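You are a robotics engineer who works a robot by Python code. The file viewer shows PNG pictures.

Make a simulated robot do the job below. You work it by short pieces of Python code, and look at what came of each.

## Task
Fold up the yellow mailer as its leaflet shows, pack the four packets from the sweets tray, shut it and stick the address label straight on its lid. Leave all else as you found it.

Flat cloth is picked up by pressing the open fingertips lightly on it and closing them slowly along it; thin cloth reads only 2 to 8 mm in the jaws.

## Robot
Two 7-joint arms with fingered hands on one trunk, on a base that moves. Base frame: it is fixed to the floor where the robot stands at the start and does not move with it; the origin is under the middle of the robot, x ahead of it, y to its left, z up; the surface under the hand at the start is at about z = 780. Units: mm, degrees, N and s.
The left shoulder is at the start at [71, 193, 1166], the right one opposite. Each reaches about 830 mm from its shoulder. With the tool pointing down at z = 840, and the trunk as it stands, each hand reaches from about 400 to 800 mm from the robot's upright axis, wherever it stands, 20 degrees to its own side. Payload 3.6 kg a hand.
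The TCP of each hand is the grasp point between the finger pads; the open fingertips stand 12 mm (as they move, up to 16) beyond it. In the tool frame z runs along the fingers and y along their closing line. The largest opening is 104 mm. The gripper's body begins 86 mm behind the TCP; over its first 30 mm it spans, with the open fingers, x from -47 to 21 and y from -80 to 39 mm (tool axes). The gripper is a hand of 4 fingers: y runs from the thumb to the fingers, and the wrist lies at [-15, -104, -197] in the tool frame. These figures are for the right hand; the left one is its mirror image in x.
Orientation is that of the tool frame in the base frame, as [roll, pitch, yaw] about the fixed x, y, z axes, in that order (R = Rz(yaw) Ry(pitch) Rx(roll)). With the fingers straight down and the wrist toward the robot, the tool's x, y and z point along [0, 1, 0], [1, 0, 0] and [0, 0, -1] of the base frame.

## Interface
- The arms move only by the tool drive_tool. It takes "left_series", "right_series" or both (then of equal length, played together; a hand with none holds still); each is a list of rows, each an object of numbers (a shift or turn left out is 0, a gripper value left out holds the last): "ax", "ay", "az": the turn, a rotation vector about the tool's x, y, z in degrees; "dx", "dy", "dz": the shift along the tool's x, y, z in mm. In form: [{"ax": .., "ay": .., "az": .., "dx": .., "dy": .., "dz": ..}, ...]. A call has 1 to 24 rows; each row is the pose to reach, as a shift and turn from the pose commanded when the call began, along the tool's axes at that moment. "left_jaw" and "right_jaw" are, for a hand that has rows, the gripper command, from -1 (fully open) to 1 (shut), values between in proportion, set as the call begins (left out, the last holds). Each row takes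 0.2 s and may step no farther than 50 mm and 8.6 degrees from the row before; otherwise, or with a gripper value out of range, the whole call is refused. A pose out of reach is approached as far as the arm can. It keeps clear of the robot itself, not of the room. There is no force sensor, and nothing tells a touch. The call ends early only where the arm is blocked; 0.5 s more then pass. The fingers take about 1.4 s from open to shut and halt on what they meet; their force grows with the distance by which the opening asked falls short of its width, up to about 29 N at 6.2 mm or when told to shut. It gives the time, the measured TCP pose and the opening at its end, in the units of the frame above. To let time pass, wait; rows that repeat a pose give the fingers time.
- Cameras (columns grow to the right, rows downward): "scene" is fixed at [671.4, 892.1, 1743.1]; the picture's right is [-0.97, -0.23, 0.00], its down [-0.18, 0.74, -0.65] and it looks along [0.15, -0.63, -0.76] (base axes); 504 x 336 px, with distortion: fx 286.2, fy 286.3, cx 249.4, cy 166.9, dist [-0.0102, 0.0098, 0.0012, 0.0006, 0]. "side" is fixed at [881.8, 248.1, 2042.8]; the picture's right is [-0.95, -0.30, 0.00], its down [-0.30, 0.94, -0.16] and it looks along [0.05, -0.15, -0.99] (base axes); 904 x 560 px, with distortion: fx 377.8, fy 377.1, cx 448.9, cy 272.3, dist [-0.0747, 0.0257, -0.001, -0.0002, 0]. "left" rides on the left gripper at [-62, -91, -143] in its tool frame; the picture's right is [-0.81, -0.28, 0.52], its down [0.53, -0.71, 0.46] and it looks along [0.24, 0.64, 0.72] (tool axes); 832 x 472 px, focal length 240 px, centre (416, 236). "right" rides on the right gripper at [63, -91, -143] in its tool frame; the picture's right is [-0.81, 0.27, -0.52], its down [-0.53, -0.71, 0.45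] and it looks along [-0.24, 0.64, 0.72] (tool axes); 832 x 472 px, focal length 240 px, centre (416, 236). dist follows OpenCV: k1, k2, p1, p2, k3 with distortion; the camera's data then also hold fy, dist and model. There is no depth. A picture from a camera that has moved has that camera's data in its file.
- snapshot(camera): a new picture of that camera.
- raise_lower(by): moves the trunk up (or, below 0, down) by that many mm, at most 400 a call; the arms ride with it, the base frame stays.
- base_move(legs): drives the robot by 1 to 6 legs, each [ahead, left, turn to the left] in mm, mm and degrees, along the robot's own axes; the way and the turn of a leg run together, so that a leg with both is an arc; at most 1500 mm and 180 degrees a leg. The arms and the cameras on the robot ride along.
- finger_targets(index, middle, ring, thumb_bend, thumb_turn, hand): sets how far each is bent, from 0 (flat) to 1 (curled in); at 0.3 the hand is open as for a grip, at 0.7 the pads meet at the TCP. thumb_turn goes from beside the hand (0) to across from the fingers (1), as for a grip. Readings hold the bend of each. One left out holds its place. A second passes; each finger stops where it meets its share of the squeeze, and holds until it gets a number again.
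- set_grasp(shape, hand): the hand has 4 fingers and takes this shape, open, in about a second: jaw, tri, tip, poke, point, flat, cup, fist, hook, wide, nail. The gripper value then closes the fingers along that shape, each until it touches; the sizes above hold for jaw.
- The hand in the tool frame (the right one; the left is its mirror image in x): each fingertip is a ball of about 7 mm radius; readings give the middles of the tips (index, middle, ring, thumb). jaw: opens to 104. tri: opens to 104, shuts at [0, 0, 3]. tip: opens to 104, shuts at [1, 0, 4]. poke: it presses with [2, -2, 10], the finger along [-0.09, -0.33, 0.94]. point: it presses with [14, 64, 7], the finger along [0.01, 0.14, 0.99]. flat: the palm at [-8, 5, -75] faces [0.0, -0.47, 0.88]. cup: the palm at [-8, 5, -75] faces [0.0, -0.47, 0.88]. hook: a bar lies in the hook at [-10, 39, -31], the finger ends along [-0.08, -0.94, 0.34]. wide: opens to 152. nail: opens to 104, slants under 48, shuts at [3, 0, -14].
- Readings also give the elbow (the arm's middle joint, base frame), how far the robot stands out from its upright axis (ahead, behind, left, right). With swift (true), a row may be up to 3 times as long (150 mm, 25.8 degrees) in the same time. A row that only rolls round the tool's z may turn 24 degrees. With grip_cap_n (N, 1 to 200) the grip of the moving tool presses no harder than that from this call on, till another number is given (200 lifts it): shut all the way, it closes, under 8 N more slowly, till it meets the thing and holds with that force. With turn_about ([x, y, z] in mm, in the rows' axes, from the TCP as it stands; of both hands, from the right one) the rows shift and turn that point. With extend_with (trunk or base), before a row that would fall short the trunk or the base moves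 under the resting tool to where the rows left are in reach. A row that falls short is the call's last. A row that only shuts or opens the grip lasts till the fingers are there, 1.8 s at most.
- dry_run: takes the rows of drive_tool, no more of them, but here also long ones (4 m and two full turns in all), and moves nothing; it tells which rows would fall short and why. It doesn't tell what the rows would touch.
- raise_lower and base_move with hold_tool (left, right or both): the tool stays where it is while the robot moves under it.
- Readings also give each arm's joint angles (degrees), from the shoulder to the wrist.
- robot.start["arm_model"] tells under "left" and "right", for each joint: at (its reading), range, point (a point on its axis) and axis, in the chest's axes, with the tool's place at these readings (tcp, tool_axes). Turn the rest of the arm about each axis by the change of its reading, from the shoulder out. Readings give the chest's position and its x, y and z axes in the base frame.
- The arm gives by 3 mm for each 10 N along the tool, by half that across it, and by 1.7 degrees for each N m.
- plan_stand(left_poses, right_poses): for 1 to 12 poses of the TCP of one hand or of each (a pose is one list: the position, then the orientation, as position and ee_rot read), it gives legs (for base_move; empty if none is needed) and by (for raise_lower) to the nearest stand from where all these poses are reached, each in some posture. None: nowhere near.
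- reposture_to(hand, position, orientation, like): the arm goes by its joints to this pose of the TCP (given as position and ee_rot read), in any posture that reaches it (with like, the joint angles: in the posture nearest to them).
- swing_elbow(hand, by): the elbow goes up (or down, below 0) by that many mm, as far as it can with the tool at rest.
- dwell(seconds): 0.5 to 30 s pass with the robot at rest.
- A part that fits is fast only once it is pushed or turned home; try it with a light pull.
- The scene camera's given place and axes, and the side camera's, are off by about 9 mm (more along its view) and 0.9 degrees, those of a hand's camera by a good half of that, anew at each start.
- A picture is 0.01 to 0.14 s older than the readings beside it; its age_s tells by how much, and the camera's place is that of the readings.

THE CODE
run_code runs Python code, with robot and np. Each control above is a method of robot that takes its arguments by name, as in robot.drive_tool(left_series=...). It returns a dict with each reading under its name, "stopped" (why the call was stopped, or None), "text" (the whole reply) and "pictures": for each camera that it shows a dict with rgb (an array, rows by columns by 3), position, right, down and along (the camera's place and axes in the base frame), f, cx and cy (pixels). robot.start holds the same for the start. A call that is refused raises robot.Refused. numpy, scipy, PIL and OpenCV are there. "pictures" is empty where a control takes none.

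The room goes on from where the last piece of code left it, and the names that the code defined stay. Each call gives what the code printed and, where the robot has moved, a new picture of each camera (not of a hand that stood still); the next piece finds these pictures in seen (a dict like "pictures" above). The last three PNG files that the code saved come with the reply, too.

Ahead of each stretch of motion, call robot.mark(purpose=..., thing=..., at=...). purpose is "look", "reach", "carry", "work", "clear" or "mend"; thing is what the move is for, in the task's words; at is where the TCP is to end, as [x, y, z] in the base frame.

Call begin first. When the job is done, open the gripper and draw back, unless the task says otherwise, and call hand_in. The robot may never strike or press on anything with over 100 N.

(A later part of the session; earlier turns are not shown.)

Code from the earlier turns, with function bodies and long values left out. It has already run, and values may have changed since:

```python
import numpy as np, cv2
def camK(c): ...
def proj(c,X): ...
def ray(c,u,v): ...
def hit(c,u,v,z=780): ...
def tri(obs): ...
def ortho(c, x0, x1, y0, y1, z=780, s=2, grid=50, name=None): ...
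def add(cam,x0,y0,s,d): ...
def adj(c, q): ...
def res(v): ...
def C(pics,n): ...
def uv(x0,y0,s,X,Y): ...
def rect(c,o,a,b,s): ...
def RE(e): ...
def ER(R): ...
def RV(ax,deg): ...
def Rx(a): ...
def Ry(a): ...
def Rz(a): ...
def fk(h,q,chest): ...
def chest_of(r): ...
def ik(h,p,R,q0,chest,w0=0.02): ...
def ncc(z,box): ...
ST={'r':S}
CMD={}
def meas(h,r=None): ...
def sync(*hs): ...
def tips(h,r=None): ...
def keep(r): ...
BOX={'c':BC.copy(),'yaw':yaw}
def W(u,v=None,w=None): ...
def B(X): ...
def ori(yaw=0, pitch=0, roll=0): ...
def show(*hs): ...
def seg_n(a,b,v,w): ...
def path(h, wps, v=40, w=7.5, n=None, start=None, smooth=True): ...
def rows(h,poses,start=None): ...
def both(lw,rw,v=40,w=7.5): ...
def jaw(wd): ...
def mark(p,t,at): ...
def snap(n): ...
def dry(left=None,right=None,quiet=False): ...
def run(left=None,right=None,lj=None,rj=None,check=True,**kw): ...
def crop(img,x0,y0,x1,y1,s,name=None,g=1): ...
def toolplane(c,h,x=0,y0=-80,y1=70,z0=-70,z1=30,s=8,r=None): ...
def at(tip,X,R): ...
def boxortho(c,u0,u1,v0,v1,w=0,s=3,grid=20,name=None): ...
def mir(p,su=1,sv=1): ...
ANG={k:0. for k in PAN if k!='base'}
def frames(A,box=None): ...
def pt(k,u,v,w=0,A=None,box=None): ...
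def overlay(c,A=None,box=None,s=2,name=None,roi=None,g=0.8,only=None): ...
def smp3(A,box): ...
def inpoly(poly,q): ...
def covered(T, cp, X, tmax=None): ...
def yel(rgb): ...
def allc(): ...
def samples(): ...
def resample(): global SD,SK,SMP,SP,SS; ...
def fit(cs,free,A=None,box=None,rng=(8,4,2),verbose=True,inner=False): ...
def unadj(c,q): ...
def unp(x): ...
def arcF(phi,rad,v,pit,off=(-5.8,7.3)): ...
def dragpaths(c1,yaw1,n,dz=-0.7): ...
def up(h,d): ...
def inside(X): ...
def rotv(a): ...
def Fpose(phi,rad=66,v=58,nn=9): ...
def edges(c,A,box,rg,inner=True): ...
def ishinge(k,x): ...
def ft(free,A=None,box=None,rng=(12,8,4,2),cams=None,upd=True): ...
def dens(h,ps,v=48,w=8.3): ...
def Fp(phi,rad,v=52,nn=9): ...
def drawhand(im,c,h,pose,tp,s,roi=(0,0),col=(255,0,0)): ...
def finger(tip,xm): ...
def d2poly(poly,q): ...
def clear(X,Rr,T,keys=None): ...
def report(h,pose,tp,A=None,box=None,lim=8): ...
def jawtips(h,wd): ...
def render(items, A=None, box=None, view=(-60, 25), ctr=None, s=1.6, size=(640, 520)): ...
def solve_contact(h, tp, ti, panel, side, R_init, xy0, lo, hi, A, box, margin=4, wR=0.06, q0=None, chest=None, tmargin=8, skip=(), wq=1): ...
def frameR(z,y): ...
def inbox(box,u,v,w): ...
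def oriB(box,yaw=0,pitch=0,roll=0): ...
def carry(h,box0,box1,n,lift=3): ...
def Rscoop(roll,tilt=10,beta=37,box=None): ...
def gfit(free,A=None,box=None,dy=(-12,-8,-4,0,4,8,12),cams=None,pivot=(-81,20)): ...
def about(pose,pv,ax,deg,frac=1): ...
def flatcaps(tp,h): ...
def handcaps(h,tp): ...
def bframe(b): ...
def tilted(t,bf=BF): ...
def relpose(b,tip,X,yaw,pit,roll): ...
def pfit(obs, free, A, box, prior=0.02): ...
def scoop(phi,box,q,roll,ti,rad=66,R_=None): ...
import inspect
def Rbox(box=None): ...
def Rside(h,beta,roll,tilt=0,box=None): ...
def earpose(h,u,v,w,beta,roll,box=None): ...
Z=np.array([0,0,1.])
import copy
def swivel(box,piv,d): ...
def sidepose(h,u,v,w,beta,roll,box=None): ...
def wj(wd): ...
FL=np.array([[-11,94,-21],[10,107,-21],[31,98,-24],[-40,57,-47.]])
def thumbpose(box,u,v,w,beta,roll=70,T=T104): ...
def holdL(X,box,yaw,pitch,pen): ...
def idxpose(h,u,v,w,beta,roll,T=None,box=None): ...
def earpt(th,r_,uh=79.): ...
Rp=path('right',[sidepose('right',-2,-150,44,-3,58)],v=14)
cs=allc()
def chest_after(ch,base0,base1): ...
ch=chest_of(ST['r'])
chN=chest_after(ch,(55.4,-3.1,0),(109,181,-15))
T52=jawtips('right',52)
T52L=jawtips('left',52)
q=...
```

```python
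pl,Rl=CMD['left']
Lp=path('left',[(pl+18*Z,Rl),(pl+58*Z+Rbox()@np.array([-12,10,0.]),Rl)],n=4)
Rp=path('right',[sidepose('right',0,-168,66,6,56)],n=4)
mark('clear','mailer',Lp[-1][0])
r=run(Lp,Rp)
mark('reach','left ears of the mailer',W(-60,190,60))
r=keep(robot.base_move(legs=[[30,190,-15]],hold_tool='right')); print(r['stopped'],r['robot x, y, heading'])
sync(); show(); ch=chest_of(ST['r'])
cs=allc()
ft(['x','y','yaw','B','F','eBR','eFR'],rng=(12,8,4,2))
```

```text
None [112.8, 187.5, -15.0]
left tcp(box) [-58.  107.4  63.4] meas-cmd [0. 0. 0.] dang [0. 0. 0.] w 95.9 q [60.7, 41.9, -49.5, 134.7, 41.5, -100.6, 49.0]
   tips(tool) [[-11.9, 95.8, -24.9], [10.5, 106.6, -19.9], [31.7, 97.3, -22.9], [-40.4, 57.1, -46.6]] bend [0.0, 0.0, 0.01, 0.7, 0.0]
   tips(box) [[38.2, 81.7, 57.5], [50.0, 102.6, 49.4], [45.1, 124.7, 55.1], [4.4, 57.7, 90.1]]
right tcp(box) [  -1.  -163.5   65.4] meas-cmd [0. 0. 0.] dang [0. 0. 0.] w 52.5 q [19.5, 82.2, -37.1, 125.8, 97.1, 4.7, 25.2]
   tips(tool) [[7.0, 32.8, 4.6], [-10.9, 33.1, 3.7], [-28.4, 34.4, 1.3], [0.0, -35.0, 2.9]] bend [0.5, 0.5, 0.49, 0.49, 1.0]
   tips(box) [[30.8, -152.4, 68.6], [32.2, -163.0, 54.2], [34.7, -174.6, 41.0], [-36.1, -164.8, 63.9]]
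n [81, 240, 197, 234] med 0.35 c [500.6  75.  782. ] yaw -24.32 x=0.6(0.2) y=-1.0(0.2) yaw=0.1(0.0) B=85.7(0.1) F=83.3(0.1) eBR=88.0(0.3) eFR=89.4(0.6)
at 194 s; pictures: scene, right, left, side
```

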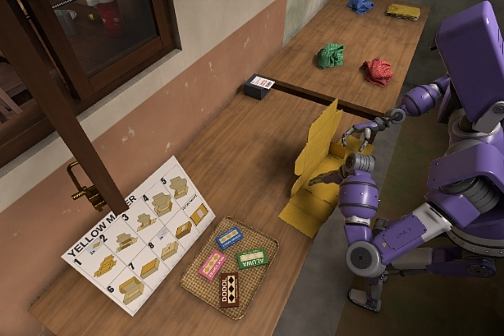

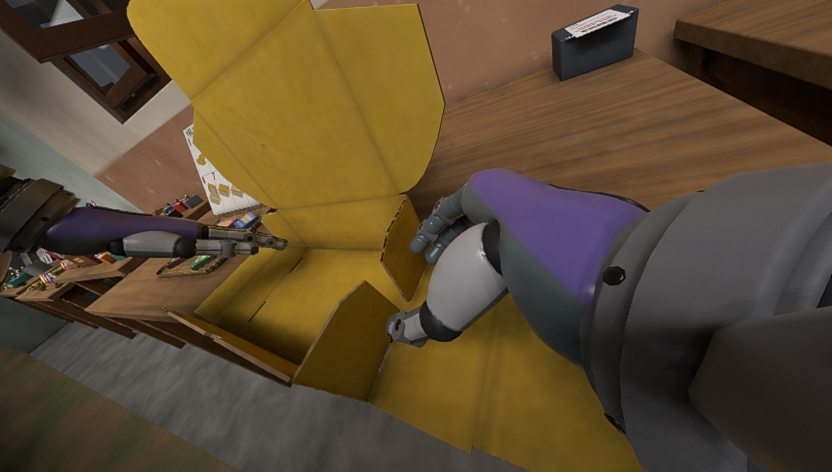

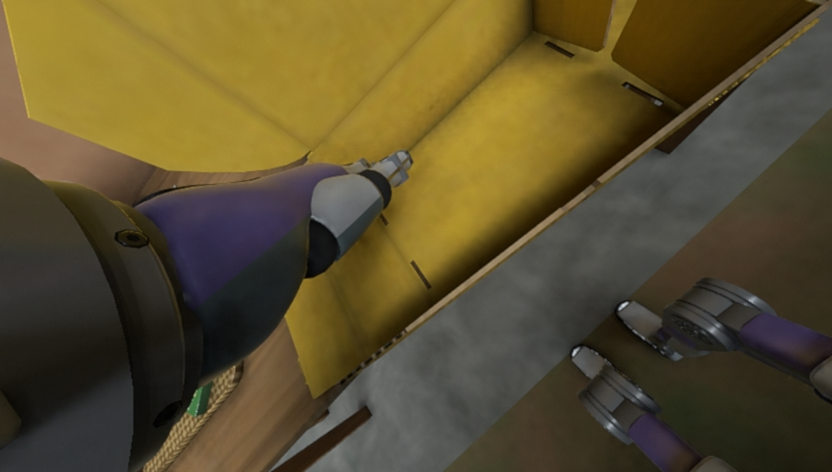

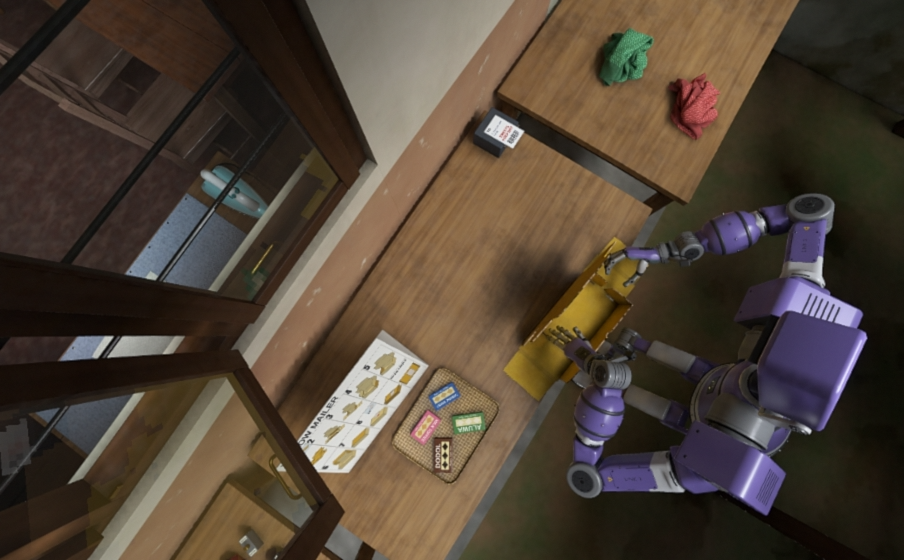

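```python
def chk(h,ps,T,A=None,box=None,lim=10,q0=None,every=1):
    q=np.array(ST['r'][h+'_joint angles']) if q0 is None else q0
    c_=chest_of(ST['r'])
    for i,x in enumerate(ps):
        q,e1,e2=ik(h,x[0],x[1],q,c_)
        if i%every==0 or i==len(ps)-1: print(i,np.round(B(x[0])).tolist(),np.round(q).astype(int).tolist(),'ERR %.1f'%e1 if e1>0.5 else '',report(h,x,T,A,box,lim=lim))
    return q
rw=[(W(2,-146,116),oriB(BOX,26,0,38)),(W(4,-84,114),oriB(BOX,30,0,20)),(W(6,-46,60),oriB(BOX,30,0,6)),(W(8,-42,18),oriB(BOX,30,0,0))]
Rp=path('right',rw,v=30,w=7)
chk('right',Rp,T52,lim=14)
Lp=path('left',[(W(-60,180,70),oriB(BOX,-8,-14,-18)),sidepose('left',-20,-250,58,0,55)],n=len(Rp))
chk('left',Lp,FL,lim=20)
```

```text
0 [-2.0, -161.0, 71.0] [33, 84, -49, 127, 113, 4, 10]  
1 [-1.0, -157.0, 83.0] [20, 82, -29, 129, 74, -8, 46]  f0-eBR:10
2 [0.0, -153.0, 96.0] [25, 82, -28, 130, 79, -16, 40]  f0-eBR:12
3 [1.0, -149.0, 108.0] [30, 80, -28, 131, 81, -26, 36]  
4 [2.0, -139.0, 116.0] [37, 76, -28, 132, 77, -36, 38]  
5 [3.0, -118.0, 115.0] [44, 68, -31, 135, 64, -49, 45]  f2-eBR:12
6 [4.0, -96.0, 114.0] [50, 60, -35, 137, 55, -61, 48]  
7 [4.0, -77.0, 104.0] [55, 53, -41, 138, 46, -71, 50]  
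8 [5.0, -61.0, 82.0] [56, 46, -47, 137, 36, -77, 50]  
9 [6.0, -46.0, 59.0] [57, 41, -53, 134, 26, -82, 50]  
10 [7.0, -43.0, 32.0] [56, 39, -57, 131, 19, -82, 49]  f2-B:12
11 [8.0, -42.0, 18.0] [55, 37, -59, 130, 16, -82, 49]  f0-base:6 f1-base:6 f2-base:10 th-base:6 f2-B:11 f0-table:8 f1-table:8 f2-table:12 th-table:8
0 [-59.0, 119.0, 64.0] [59, 45, -46, 135, 45, -96, 48]  
1 [-59.0, 140.0, 66.0] [54, 53, -40, 134, 51, -87, 44]  
2 [-60.0, 162.0, 68.0] [49, 59, -34, 132, 59, -76, 39]  
3 [-59.0, 181.0, 70.0] [44, 66, -29, 129, 68, -67, 34]  
4 [-54.0, 190.0, 68.0] [39, 68, -26, 126, 73, -59, 30]  
5 [-49.0, 200.0, 67.0] [34, 71, -23, 123, 79, -51, 26]  f1-eBL:17
6 [-44.0, 209.0, 65.0] [30, 72, -20, 120, 87, -46, 20]  f1-eBL:16
7 [-38.0, 218.0, 63.0] [25, 71, -16, 116, 95, -42, 13]  
8 [-33.0, 227.0, 62.0] [21, 69, -12, 112, 103, -42, 6]  
9 [-28.0, 236.0, 60.0] [18, 65, -8, 107, 109, -43, -1]  
10 [-23.0, 245.0, 59.0] [17, 61, -5, 103, 114, -45, -6]  
11 [-20.0, 250.0, 58.0] [17, 59, -4, 101, 117, -47, -8]
at 194 s; pictures: none, as the robot has not moved
```

```python
mark('reach','mailer base and its left ears',Lp[-1][0])
r=run(Lp,Rp)
r=keep(robot.set_grasp(shape='jaw',hand='left'))
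Lp=path('left',[sidepose('left',50,-236,46,6,58),sidepose('left',70,-218,41,8,60),sidepose('left',68,-197,39,8,60)],v=20)
chk('left',Lp,T52L,lim=16)
mark('reach','left back ear of the mailer',Lp[-1][0])
r=run(Lp,None,jaw(52)); show()
cs=allc()
ft(['x','y','yaw','B','F','eBL','eFL'],rng=(12,8,4,2))
```

```text
Traceback (most recent call last):
  File "code96", line 2, in <module>
    r=run(Lp,Rp)
  File "code9", line 18, in run
    if not ok: raise RuntimeError('dry: '+t[:700])
               ^^^^^^^^^^^^^^^^^^^^^^^^^^^^^^^^^^^
RuntimeError: dry: right hand would fall short: row 3, 4, 5, 6, 7, 8, 9, 10, 11, 12 (row 3: joint 3, 5 at its end (1 is at the shoulder); short by 5.0 mm and 3.0 degrees; another posture of the arm reaches the last pose; with extend_with the robot looks for a place from which the rows are in reach)
left fingertips at the last pose, as now bent (base frame): [[678.0, 285.0, 863.0], [691.0, 290.0, 842.0], [689.0, 307.0, 826.0], [644.0, 303.0, 899.0]]
right fingertips at the last pose, as now bent (base frame): [[522.0, 41.0, 796.0], [524.0, 25.0, 796.0], [527.0, 8.0, 799.0], [455.0, 29.0, 797.0]]
at 194 s; pictures: scene, side
```

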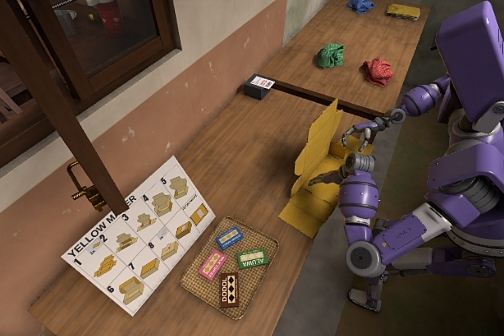

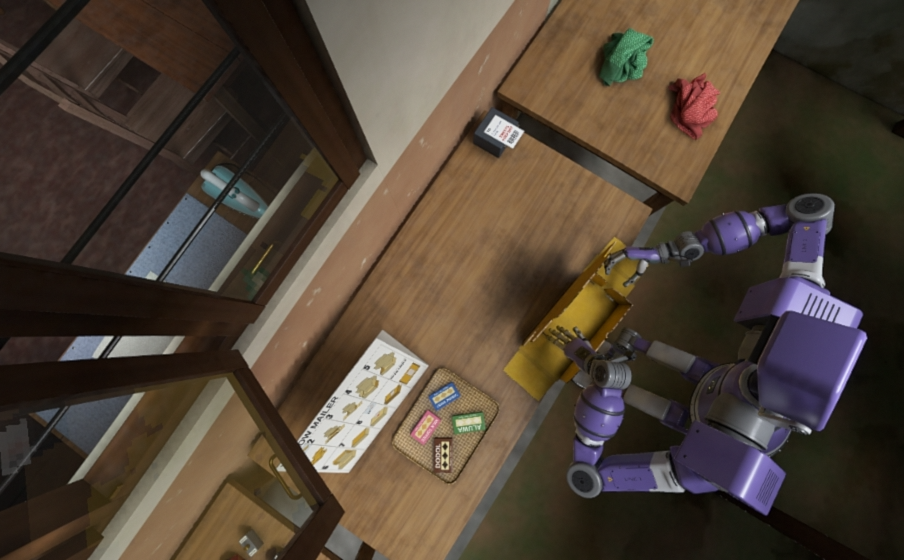

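```python
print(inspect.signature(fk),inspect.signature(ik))
ch=chest_of(ST['r'])
q0=np.array(ST['r']['right_joint angles'])
f0=fk('right',q0,ch); print(np.round(f0[0]-CMD['right'][0],1))
def jpath(h,q0,q1,n,end=None):
    c_=chest_of(ST['r']); out=[]
    a0=fk(h,q0,c_); a1=fk(h,q1,c_)
    dp0=CMD[h][0]-a0[0]; dR0=a0[1].T@CMD[h][1]
    from scipy.spatial.transform import Rotation as Ro
    dp1=(end[0]-a1[0]) if end is not None else dp0
    dR1=(a1[1].T@end[1]) if end is not None else dR0
    for i in range(1,n+1):
        t=i/n; a_=fk(h,q0+(q1-q0)*t,c_)
        rv=Ro.from_matrix(dR0).as_rotvec()*(1-t)+Ro.from_matrix(dR1).as_rotvec()*t
        out.append((a_[0]+dp0*(1-t)+dp1*t,a_[1]@Ro.from_rotvec(rv).as_matrix()))
    return out
for yaw,roll,pitch in [(26,38,0),(15,38,0),(10,36,-8),(20,36,-10),(5,38,0)]:
    m=(W(2,-146,116),oriB(BOX,yaw,pitch,roll))
    q1,e1,e2=ik('right',m[0],m[1],np.array([30,78,-30,130,90,-30,30.]),ch)
    Rp=jpath('right',q0,q1,5,m)
    Rp+=path('right',rw[1:],v=30,w=7,start=m)
    print(yaw,roll,pitch,np.round(q1),len(Rp)); dry(None,Rp)
```

```text
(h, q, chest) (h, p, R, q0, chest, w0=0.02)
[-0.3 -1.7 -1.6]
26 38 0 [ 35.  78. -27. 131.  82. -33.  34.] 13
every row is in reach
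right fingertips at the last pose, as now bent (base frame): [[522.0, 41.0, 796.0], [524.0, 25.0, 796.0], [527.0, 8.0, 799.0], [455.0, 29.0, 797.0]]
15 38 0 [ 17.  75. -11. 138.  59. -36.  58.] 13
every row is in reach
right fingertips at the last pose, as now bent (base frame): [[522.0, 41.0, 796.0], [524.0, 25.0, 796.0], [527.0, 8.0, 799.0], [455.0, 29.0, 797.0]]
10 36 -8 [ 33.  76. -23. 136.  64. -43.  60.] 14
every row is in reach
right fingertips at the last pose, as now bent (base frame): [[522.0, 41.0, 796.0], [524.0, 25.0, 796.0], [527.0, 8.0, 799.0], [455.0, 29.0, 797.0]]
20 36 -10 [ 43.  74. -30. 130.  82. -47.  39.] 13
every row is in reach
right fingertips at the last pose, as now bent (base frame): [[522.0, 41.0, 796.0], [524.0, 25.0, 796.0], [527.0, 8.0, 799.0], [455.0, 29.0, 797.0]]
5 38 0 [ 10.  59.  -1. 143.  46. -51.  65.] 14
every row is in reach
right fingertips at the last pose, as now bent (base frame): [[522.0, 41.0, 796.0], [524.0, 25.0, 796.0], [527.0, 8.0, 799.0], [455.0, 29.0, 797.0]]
at 194 s; pictures: scene, side
```

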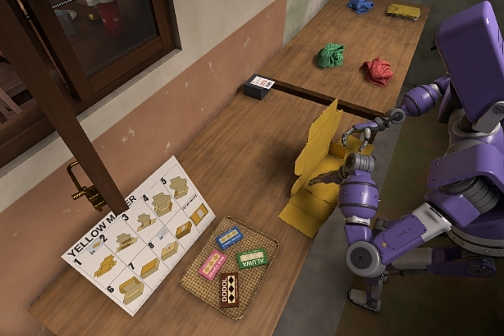

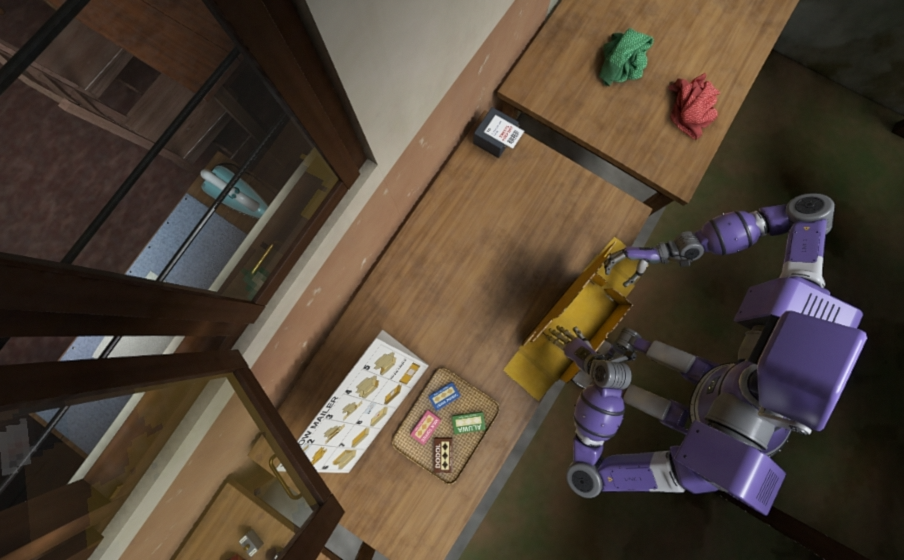

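```python
m=(W(2,-146,116),oriB(BOX,26,0,38))
q1,e1,e2=ik('right',m[0],m[1],np.array([30,78,-30,130,90,-30,30.]),ch)
Rp=jpath('right',q0,q1,5,m); Rp+=path('right',rw[1:],v=30,w=7,start=m)
chk('right',Rp,T52,lim=14)
Lp=path('left',[(W(-60,180,70),oriB(BOX,-8,-14,-18)),sidepose('left',-20,-250,58,0,55)],n=len(Rp))
dry(Lp,Rp)
```

```text
0 [-4.0, -151.0, 78.0] [23, 81, -35, 127, 88, -3, 33]  f0-eBR:5
1 [-5.0, -143.0, 90.0] [26, 81, -34, 128, 90, -10, 30]  f0-eBR:6 f1-eBR:4
2 [-4.0, -140.0, 99.0] [30, 80, -33, 129, 88, -17, 31]  f1-eBR:4 f2-eBR:12
3 [-2.0, -141.0, 108.0] [34, 80, -32, 130, 85, -24, 33]  f1-eBR:10
4 [2.0, -146.0, 116.0] [38, 79, -31, 131, 82, -31, 34]  
5 [2.0, -136.0, 116.0] [40, 76, -31, 133, 74, -37, 40]  
6 [3.0, -115.0, 115.0] [46, 68, -34, 136, 63, -50, 46]  f2-eBR:13
7 [4.0, -94.0, 114.0] [53, 60, -38, 137, 54, -62, 49]  
8 [4.0, -76.0, 102.0] [56, 53, -43, 138, 45, -70, 51]  
9 [5.0, -60.0, 80.0] [57, 47, -49, 137, 35, -77, 51]  
10 [6.0, -46.0, 58.0] [58, 41, -54, 134, 26, -81, 51]  
11 [7.0, -43.0, 31.0] [57, 39, -58, 131, 20, -81, 50]  f2-B:12
12 [8.0, -42.0, 18.0] [56, 38, -60, 130, 16, -81, 50]  f0-base:6 f1-base:6 f2-base:10 th-base:6 f2-B:11 f0-table:8 f1-table:8 f2-table:12 th-table:8
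every row is in reach
left fingertips at the last pose, as now bent (base frame): [[678.0, 285.0, 863.0], [691.0, 290.0, 842.0], [689.0, 307.0, 826.0], [644.0, 303.0, 899.0]]
right fingertips at the last pose, as now bent (base frame): [[522.0, 41.0, 796.0], [524.0, 25.0, 796.0], [527.0, 8.0, 799.0], [455.0, 29.0, 797.0]]
at 194 s; pictures: scene, side
```

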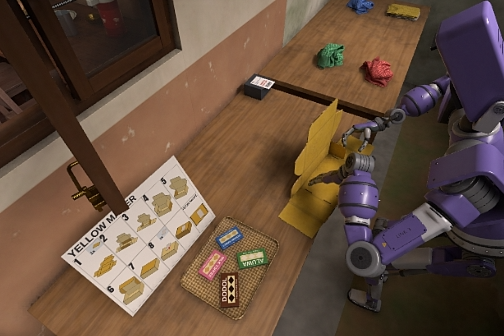

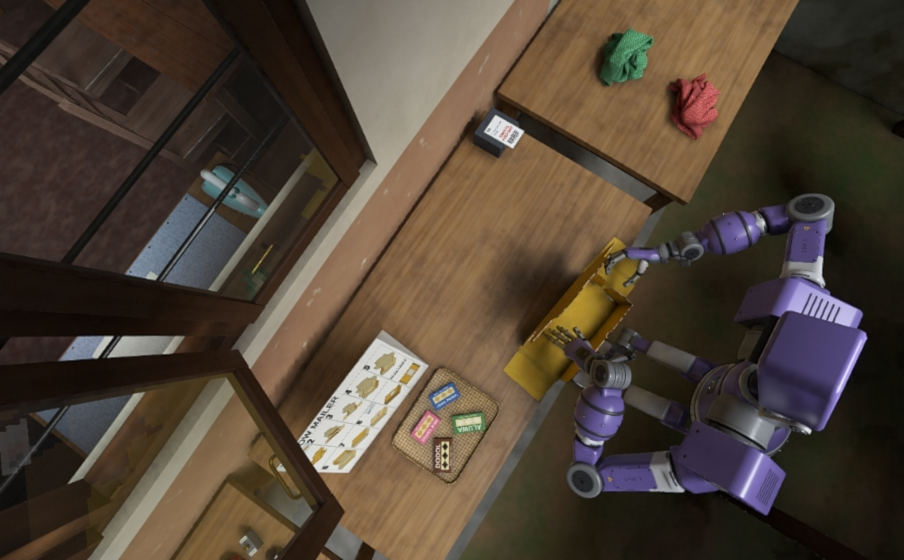

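```python
for i,dv in enumerate([4,8,9,6]): Rp[i]=(Rp[i][0]+Rbox()@np.array([0,-dv,dv*0.4]),Rp[i][1])
mark('reach','mailer base and its left ears',Lp[-1][0])
r=run(Lp,Rp)
r=keep(robot.set_grasp(shape='jaw',hand='left'))
Lp=path('left',[sidepose('left',50,-236,46,6,58),sidepose('left',70,-218,41,8,60),sidepose('left',68,-197,39,8,60)],v=20)
chk('left',Lp,T52L,lim=16)
mark('reach','left back ear of the mailer',Lp[-1][0])
```

```text
0 [-12.0, 248.0, 57.0] [21, 61, -9, 99, 120, -46, -10]  
1 [5.0, 245.0, 54.0] [28, 58, -13, 95, 119, -49, -10]  
2 [22.0, 242.0, 51.0] [34, 55, -16, 90, 117, -52, -10]  
3 [38.0, 238.0, 48.0] [40, 52, -19, 85, 116, -56, -11]  
4 [54.0, 232.0, 45.0] [44, 49, -21, 80, 116, -58, -12]  f0-eBL:15 f2-table:16
5 [67.0, 221.0, 42.0] [48, 46, -23, 77, 115, -60, -13]  f0-eBL:9 f2-table:12
6 [69.0, 206.0, 40.0] [48, 44, -24, 78, 114, -59, -12]  f0-eBL:8 f1-eBL:10 f2-table:10
7 [68.0, 197.0, 39.0] [47, 44, -24, 79, 113, -58, -11]  f0-eBL:7 f1-eBL:9 f2-eBL:14 f2-table:9
at 198 s; pictures: scene, right, left, side
```

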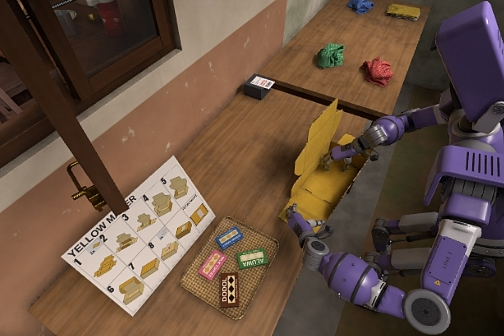

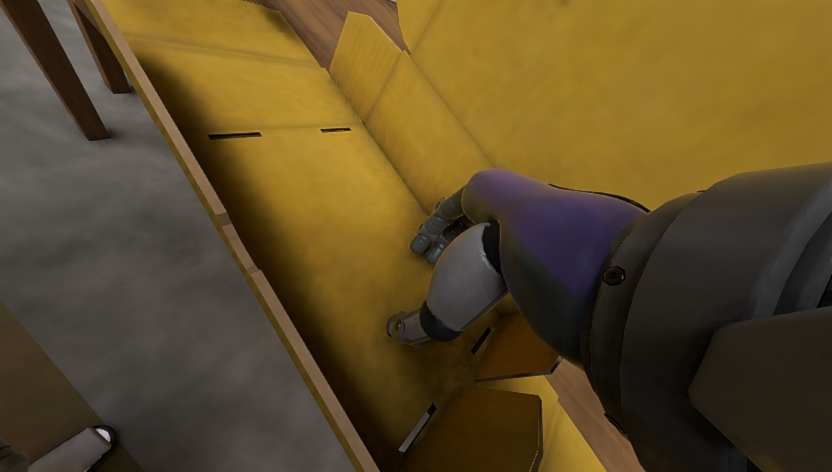

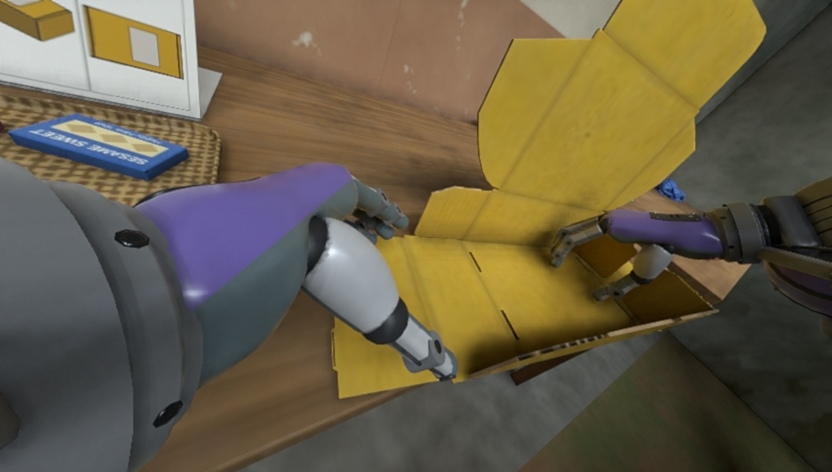

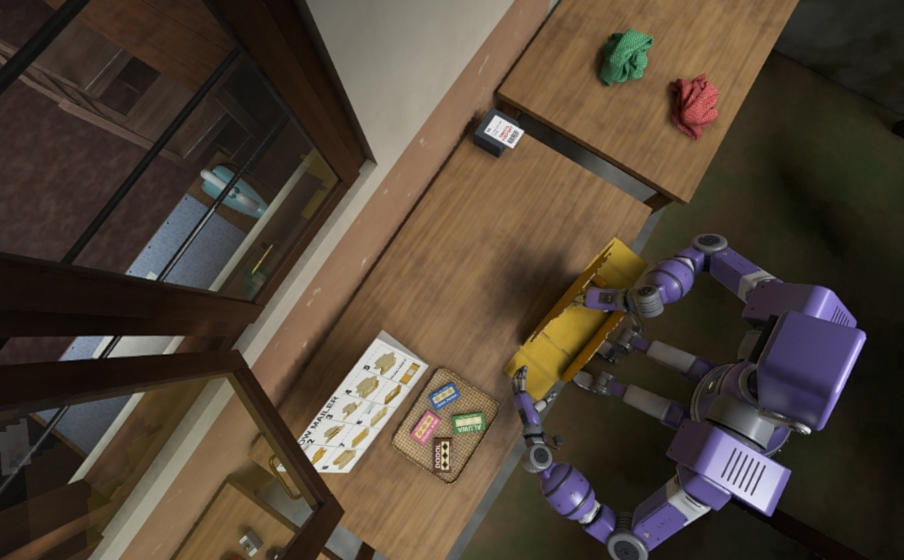

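```python
cs=allc(); ft(['x','y','yaw','B','F','eBL','eFL'],rng=(12,8,4,2)); show()
Lp=path('left',[sidepose('left',50,-236,46,6,58),sidepose('left',70,-218,41,8,60),sidepose('left',67,-197,39,8,60)],v=20)
e_=idxpose('left',44,-182,41,9,60)
Lp+=path('left',[e_],n=6,start=Lp[-1])
mark('work','left back ear of the mailer',Lp[-1][0])
r=run(Lp,None,jaw(52)); show()
BOX3=copy.deepcopy(BOX)
cs=allc(); BOX.update(swivel(BOX,W(25,-64,0),7)); ANG.update(eBL=20,B=90)
ft(['x','y','yaw'],rng=(14,8,4),cams=cs[2:])
ft(['x','y','yaw','B','F','eBL','eFL'],rng=(16,12,8,4,2)); show(); print(inside(BOX['c']))
overlay(cs[0],name='o0.png')
```

```text
n [169, 151, 231, 343] med 0.43 c [501.5  73.5 782. ] yaw -24.28 x=0.9(0.1) y=-1.5(0.2) yaw=0.0(0.0) B=85.6(0.1) F=82.2(0.1) eBL=0.1(0.3) eFL=1.4(0.3)
left tcp(box) [-21.7 251.6  56.4] meas-cmd [-0.5  0.6 -1.6] dang [ 0.   0.1 -0. ] w 96.7 q [17.5, 61.8, -6.8, 100.5, 121.0, -44.1, -10.6]
   tips(tool) [[-6.1, 61.5, 1.2], [11.2, 60.7, 4.4], [28.7, 65.2, -1.8], [-8.9, -53.4, 3.6]] bend [0.3, 0.29, 0.25, 0.32, 0.91]
   tips(box) [[39.8, 247.1, 60.6], [38.9, 254.4, 44.6], [43.4, 269.5, 33.8], [-75.1, 243.7, 61.7]]
right tcp(box) [  6.3 -42.5  17.3] meas-cmd [-0.3 -1.4 -0.7] dang [-0.2 -0.1 -0.1] w 52.5 q [52.3, 36.5, -55.8, 129.8, 15.0, -81.8, 46.2]
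   tips(tool) [[7.0, 32.8, 4.6], [-10.9, 33.1, 3.7], [-28.4, 34.4, 1.3], [0.0, -35.0, 2.9]] bend [0.5, 0.5, 0.49, 0.49, 1.0]
   tips(box) [[31.2, -20.1, 12.7], [40.4, -35.4, 13.7], [50.3, -49.9, 16.2], [-24.1, -59.9, 14.3]]
left tcp(box) [ 11.8 195.3  37.1] meas-cmd [-0.6  1.7 -0.7] dang [-0.1 -0.1  0.2] w 51.7 q [35.5, 49.9, -20.0, 90.3, 116.5, -53.8, -11.8]
   tips(tool) [[-6.3, 32.6, 3.2], [11.1, 33.4, 4.4], [27.0, 33.4, 0.3], [0.0, -33.5, 4.0]] bend [0.5, 0.5, 0.5, 0.5, 1.0]
   tips(box) [[43.1, 184.4, 41.0], [45.1, 191.8, 25.3], [46.9, 203.2, 13.6], [-21.8, 197.0, 35.0]]
right tcp(box) [  6.2 -42.6  17.3] meas-cmd [-0.3 -1.6 -0.7] dang [-0.2 -0.1 -0.1] w 52.5 q [52.3, 36.5, -55.9, 129.7, 14.9, -81.7, 46.2]
   tips(tool) [[7.0, 32.8, 4.6], [-10.9, 33.1, 3.7], [-28.4, 34.4, 1.3], [0.0, -35.0, 2.9]] bend [0.5, 0.5, 0.5, 0.49, 1.0]
   tips(box) [[31.2, -20.2, 12.7], [40.4, -35.6, 13.7], [50.2, -50.1, 16.2], [-24.1, -60.0, 14.3]]
n [213, 146] med 0.51 c [483.9  72.9 782. ] yaw -16.2 x=-9.3(0.4) y=-0.5(0.7) yaw=1.1(0.1)
n [89, 101, 206, 165] med 0.4 c [483.6  71.5 782. ] yaw -16.4 x=-0.3(0.2) y=-1.4(0.2) yaw=-0.2(0.0) B=86.1(0.2) F=83.3(0.2) eBL=6.5(0.4) eFL=-2.4(1.4)
left tcp(box) [ 55.2 198.8  37.1] meas-cmd [-0.4  1.8 -0.7] dang [-0.1 -0.1  0.2] w 51.7 q [35.5, 49.9, -20.0, 90.3, 116.5, -53.8, -11.8]
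   tips(tool) [[-6.3, 32.6, 3.2], [11.1, 33.4, 4.4], [27.0, 33.4, 0.3], [0.0, -33.5, 4.0]] bend [0.5, 0.5, 0.5, 0.5, 1.0]
   tips(box) [[84.7, 183.8, 41.0], [87.7, 190.9, 25.3], [91.0, 201.9, 13.6], [22.1, 205.1, 35.0]]
right tcp(box) [ 17.  -36.   17.3] meas-cmd [-0.5 -1.5 -0.7] dang [-0.2 -0.1 -0.1] w 52.5 q [52.3, 36.5, -55.9, 129.7, 14.9, -81.7, 46.2]
   tips(tool) [[7.0, 32.8, 4.6], [-10.9, 33.1, 3.7], [-28.4, 34.4, 1.3], [0.0, -35.0, 2.9]] bend [0.5, 0.5, 0.5, 0.49, 1.0]
   tips(box) [[44.8, -17.2, 12.7], [51.8, -33.7, 13.7], [59.5, -49.5, 16.2], [-15.4, -49.1, 14.3]]
21.26966732252003
at 201 s; pictures: scene, left, side, o0.png
```

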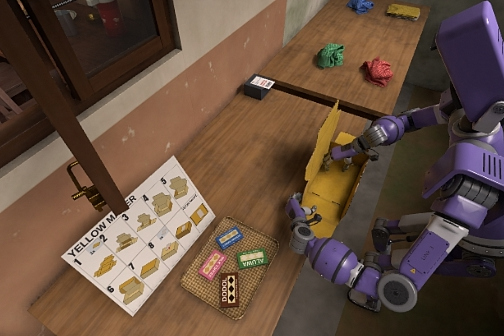

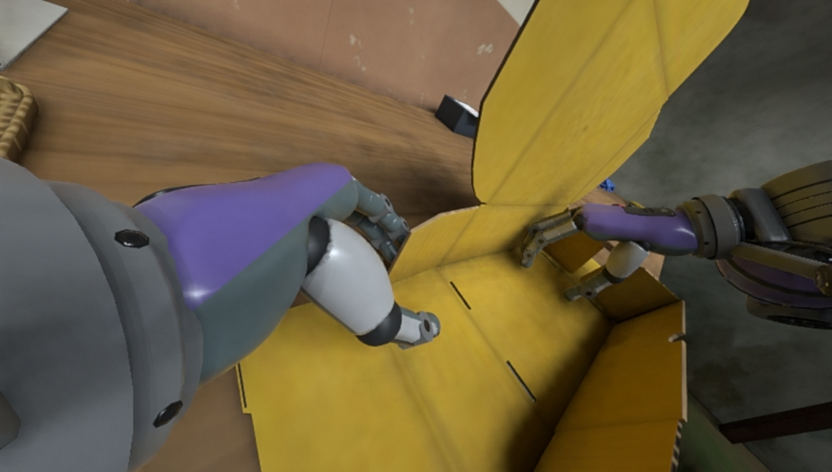

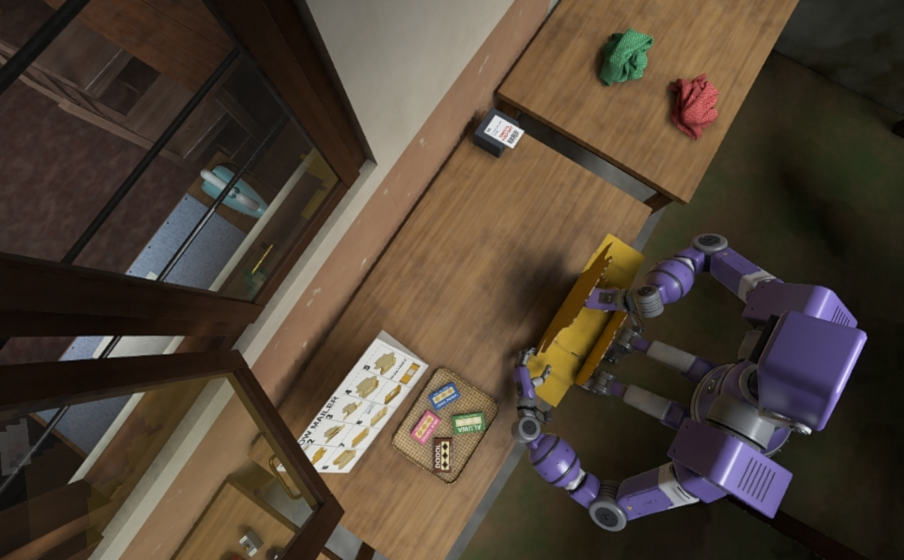

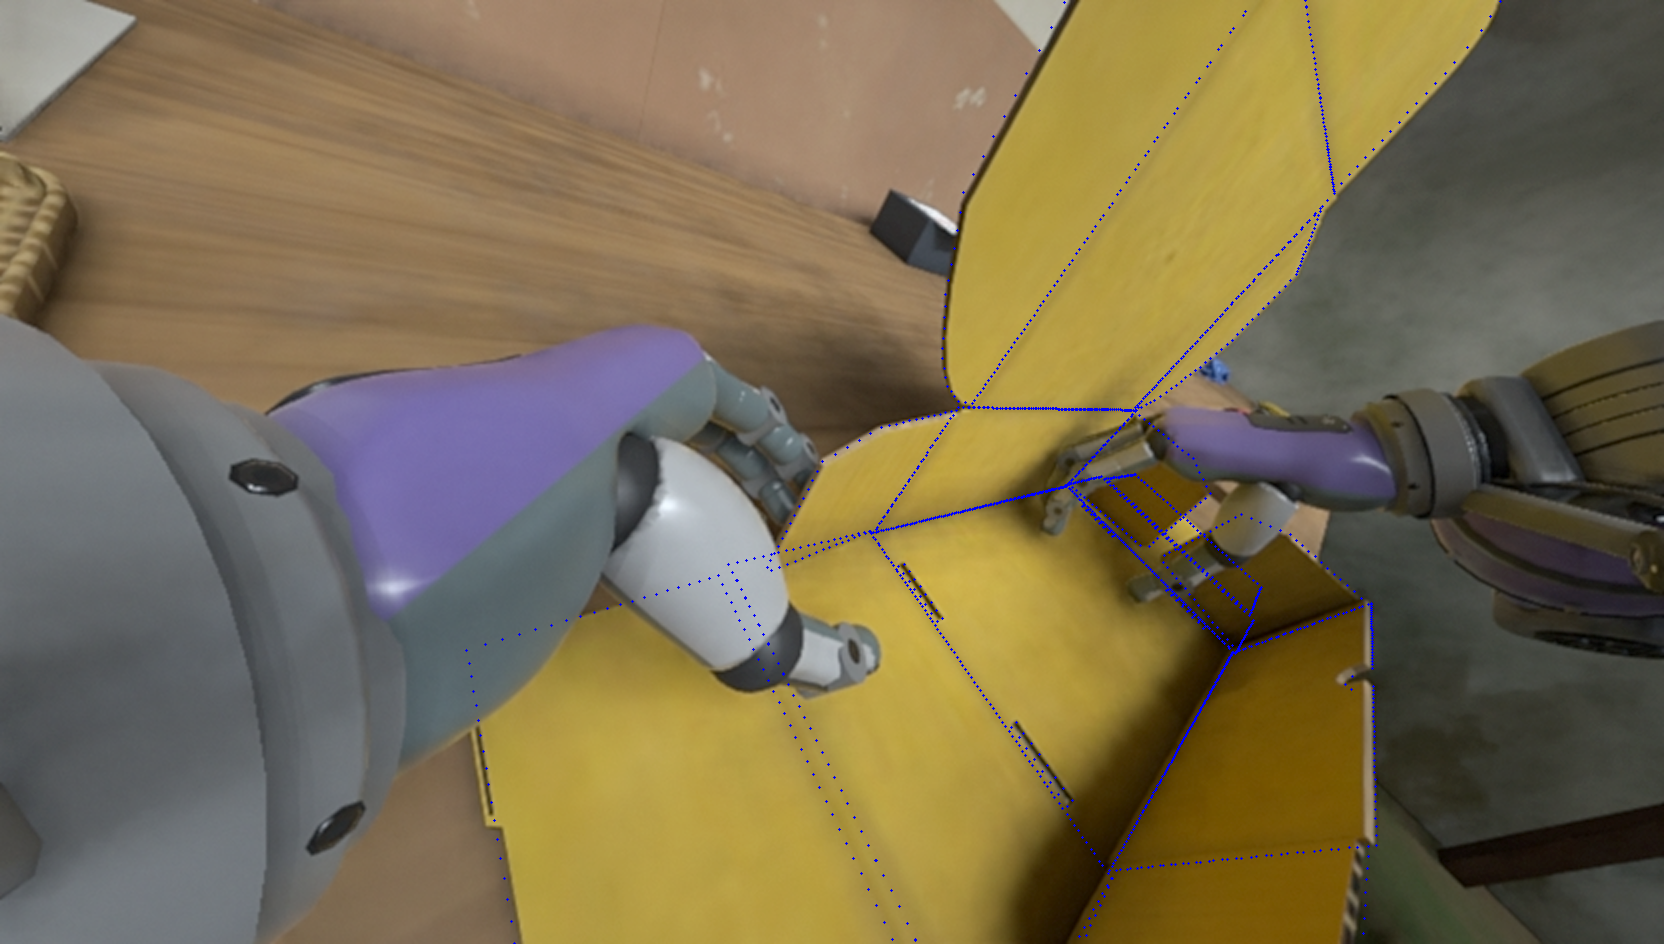

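```python
pr,Rr=CMD['right']
Rp=path('right',[(pr-12.5*Z,Rr)],n=3)
mark('work','mailer base, to hold it',Rp[-1][0])
r=run(None,Rp); show()
wps=[idxpose('left',*earpt(th,r_),41,be,60) for th,r_,be in [(20,61,9),(40,57,6),(60,52,2),(80,47,-2)]]+[sidepose('left',1,-114,38,-3,60)]
Lp=path('left',wps,v=12,w=4); print(len(Lp))
mark('work','left back ear of the mailer',Lp[-1][0])
r=run(Lp,None)
cs=allc(); ANG.update(eBL=112,B=89)
ft(['x','y','yaw','B','F','eBL','eFL'],rng=(16,12,8,4,2)); show(); print(inside(BOX['c']))
overlay(cs[1],name='o1.png')
```

```text
left tcp(box) [ 54.8 198.7  37.2] meas-cmd [-0.7  1.7 -0.6] dang [-0.1 -0.1  0.2] w 51.7 q [35.6, 49.9, -20.1, 90.1, 116.5, -53.9, -11.8]
   tips(tool) [[-6.3, 32.6, 3.2], [11.1, 33.4, 4.4], [27.0, 33.4, 0.3], [0.0, -33.5, 4.0]] bend [0.5, 0.5, 0.5, 0.5, 1.0]
   tips(box) [[84.3, 183.6, 41.1], [87.3, 190.7, 25.4], [90.6, 201.8, 13.7], [21.7, 205.0, 35.1]]
right tcp(box) [ 16.7 -35.1  12.8] meas-cmd [-0.8 -0.6  7.3] dang [ 0.  -0.1  0. ] w 53.4 q [51.9, 36.2, -56.0, 128.7, 14.7, -80.9, 46.0]
   tips(tool) [[6.2, 33.1, 3.5], [-11.0, 30.9, 2.4], [-26.7, 33.6, 0.3], [-1.3, -35.7, 2.8]] bend [0.5, 0.51, 0.51, 0.5, 1.0]
   tips(box) [[45.1, -16.9, 9.4], [49.5, -33.6, 10.5], [57.9, -47.2, 12.6], [-15.9, -49.7, 9.9]]
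11
n [254, 71, 209, 191] med 0.48 c [482.   71.7 782. ] yaw -15.96 x=-1.6(0.1) y=0.3(0.2) yaw=0.4(0.1) B=84.5(0.1) F=83.9(0.1) eBL=115.8(0.3) eFL=-0.4(0.3)
left tcp(box) [  1.4 115.1  37.1] meas-cmd [-2.1  0.9 -0.9] dang [-0.2 -0.1 -0. ] w 51.4 q [16.1, 55.5, -26.2, 120.9, 66.5, -14.4, 42.2]
   tips(tool) [[-6.4, 33.4, 5.5], [11.1, 33.4, 4.4], [27.0, 33.4, 0.3], [0.0, -33.5, 4.0]] bend [0.5, 0.5, 0.5, 0.5, 1.0]
   tips(box) [[35.1, 108.6, 40.0], [34.7, 118.2, 25.4], [34.2, 129.7, 13.6], [-31.9, 110.1, 35.0]]
right tcp(box) [ 17.6 -35.3  13.1] meas-cmd [-1.3 -0.8  7.6] dang [-0.1 -0.4  0.2] w 50.9 q [51.8, 36.4, -56.0, 128.7, 14.5, -80.5, 45.9]
   tips(tool) [[6.4, 34.0, 3.7], [-11.2, 33.4, 4.1], [-26.7, 34.2, 0.9], [0.4, -34.2, 2.6]] bend [0.51, 0.5, 0.5, 0.5, 1.0]
   tips(box) [[46.8, -16.7, 9.6], [52.8, -33.2, 9.3], [59.3, -47.3, 12.5], [-14.3, -47.6, 10.3]]
19.646224128713378
at 205 s; pictures: scene, right, left, side, o1.png
```

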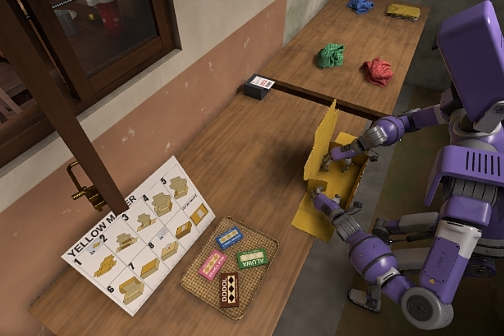

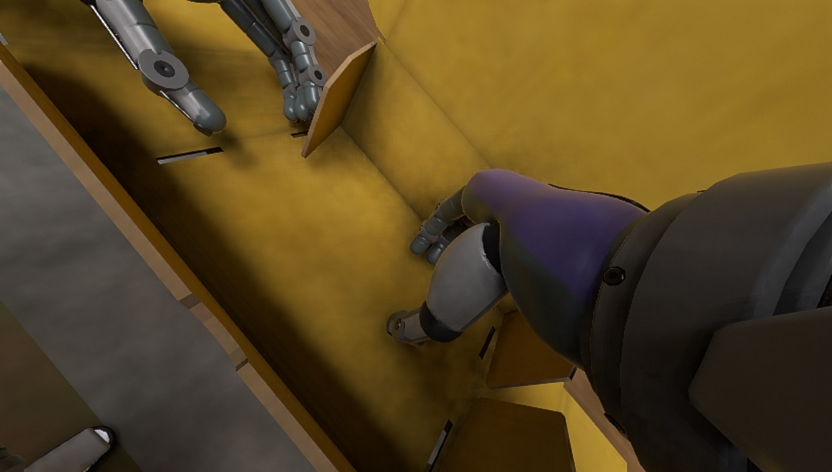

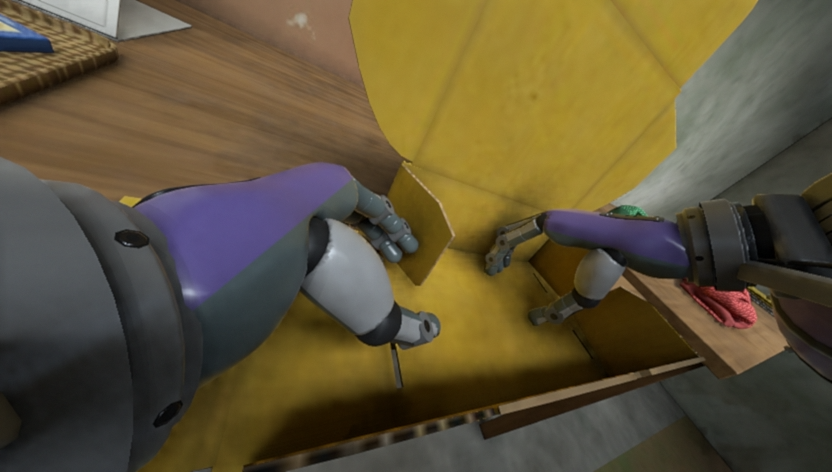

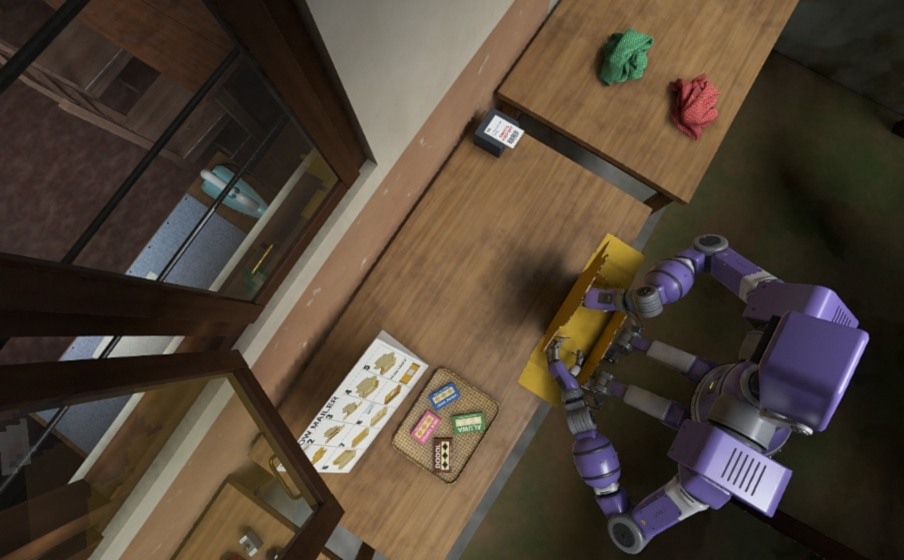

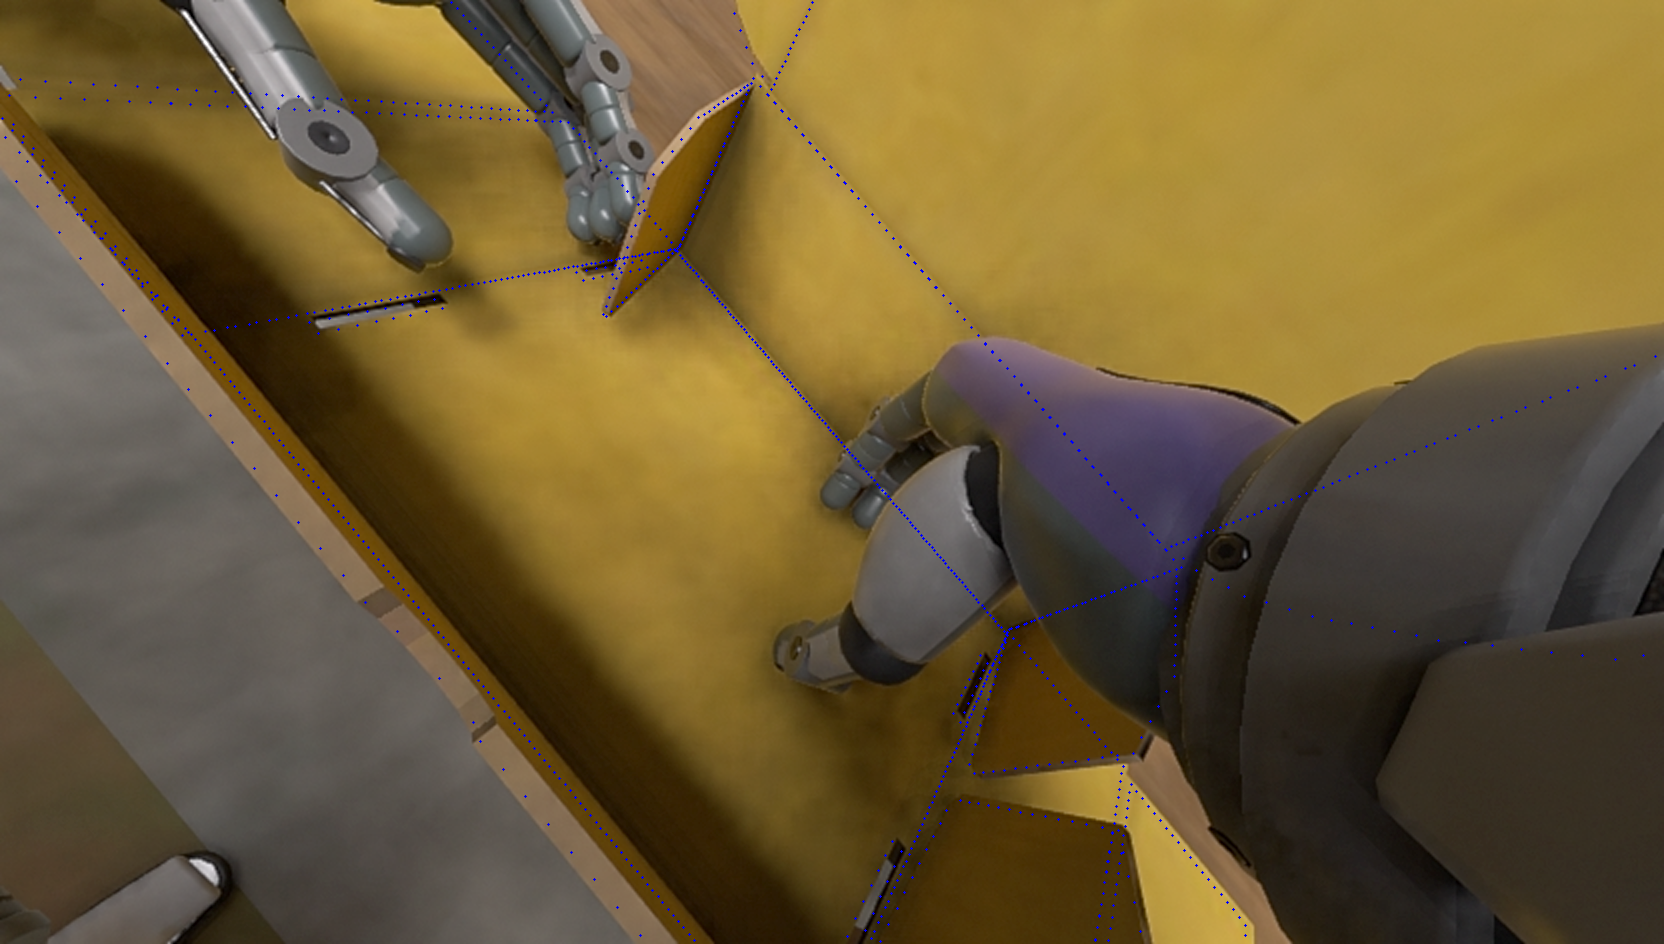

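```python
def thpose(h,u,v,w,beta,roll,T=None,box=None):
    s=1 if h=='right' else -1
    T=jawtips(h,52) if T is None else T
    R_=Rside(h,beta,roll,0,box); return (inbox(box or BOX,u,v*s,w)-R_@T[3],R_)
loop=[sidepose('left',-4,-165,40,-3,60),sidepose('left',-28,-216,42,-5,60),thpose('left',-98,-220,39,-8,60),thpose('left',-101,-188,38,-8,60)]
Lp=path('left',loop,v=24)
sw=[]
for th,r_,be in [(15,61,-8),(40,57,-6),(60,52,-4),(80,47,-2)]:
    u_,v_=earpt(th,r_,80); sw.append(thpose('left',-u_,v_,37,be,60))
Lp+=path('left',sw,v=13,w=4,start=Lp[-1]); print(len(Lp))
A=dict(ANG); A['eBL']=72
chk('left',Lp[:12],T52L,A,lim=12)
dry(Lp,None)
```

```text
18
0 [2.0, 125.0, 38.0] [17, 58, -27, 120, 70, -12, 41]  f0-eBL:-8 f1-eBL:-7 f2-eBL:-6 f2-oL:6 f2-table:9
1 [-1.0, 147.0, 39.0] [13, 61, -23, 120, 89, -11, 23]  f0-eBL:-6 f1-eBL:2 f2-oL:7 f2-table:10
2 [-6.0, 169.0, 40.0] [5, 58, -13, 119, 100, -17, 10]  f2-oL:8 f2-table:11
3 [-15.0, 189.0, 41.0] [-2, 56, -4, 118, 106, -21, 3]  f2-oL:9 f2-sL:9 f2-iL:12 f2-table:11
4 [-25.0, 210.0, 42.0] [-7, 54, 3, 118, 110, -24, -2]  f2-iL:9
5 [-43.0, 220.0, 41.0] [-14, 51, 9, 119, 112, -26, -5]  th-eFL:9 f2-iL:9 f2-table:12
6 [-64.0, 227.0, 41.0] [-20, 47, 14, 121, 113, -27, -8]  f2-iL:8
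7 [-68.0, 206.0, 40.0] [-20, 49, 10, 124, 109, -22, -5]  th-eFL:5 f2-sL:10 f2-iL:8
8 [-69.0, 195.0, 40.0] [-20, 50, 7, 125, 106, -19, -3]  th-eFL:6 f2-oL:8 f2-sL:7 f2-iL:7
9 [-63.0, 194.0, 39.0] [-18, 51, 6, 125, 106, -18, -1]  th-eFL:0 f2-oL:7 f2-sL:7 f2-iL:7 f2-table:12
10 [-51.0, 193.0, 39.0] [-15, 53, 3, 124, 104, -16, 2]  th-eFL:-9 f2-oL:7 f2-sL:7 f2-iL:7 f2-table:9
11 [-40.0, 191.0, 38.0] [-11, 55, 0, 123, 103, -15, 4]  th-eFL:-6 f2-oL:6 f2-sL:6 f2-iL:8 f2-table:9
every row is in reach
left fingertips at the last pose, as now bent (base frame): [[549.0, 196.0, 822.0], [552.0, 206.0, 808.0], [555.0, 216.0, 796.0], [486.0, 217.0, 818.0]]
at 205 s; pictures: scene, side
```

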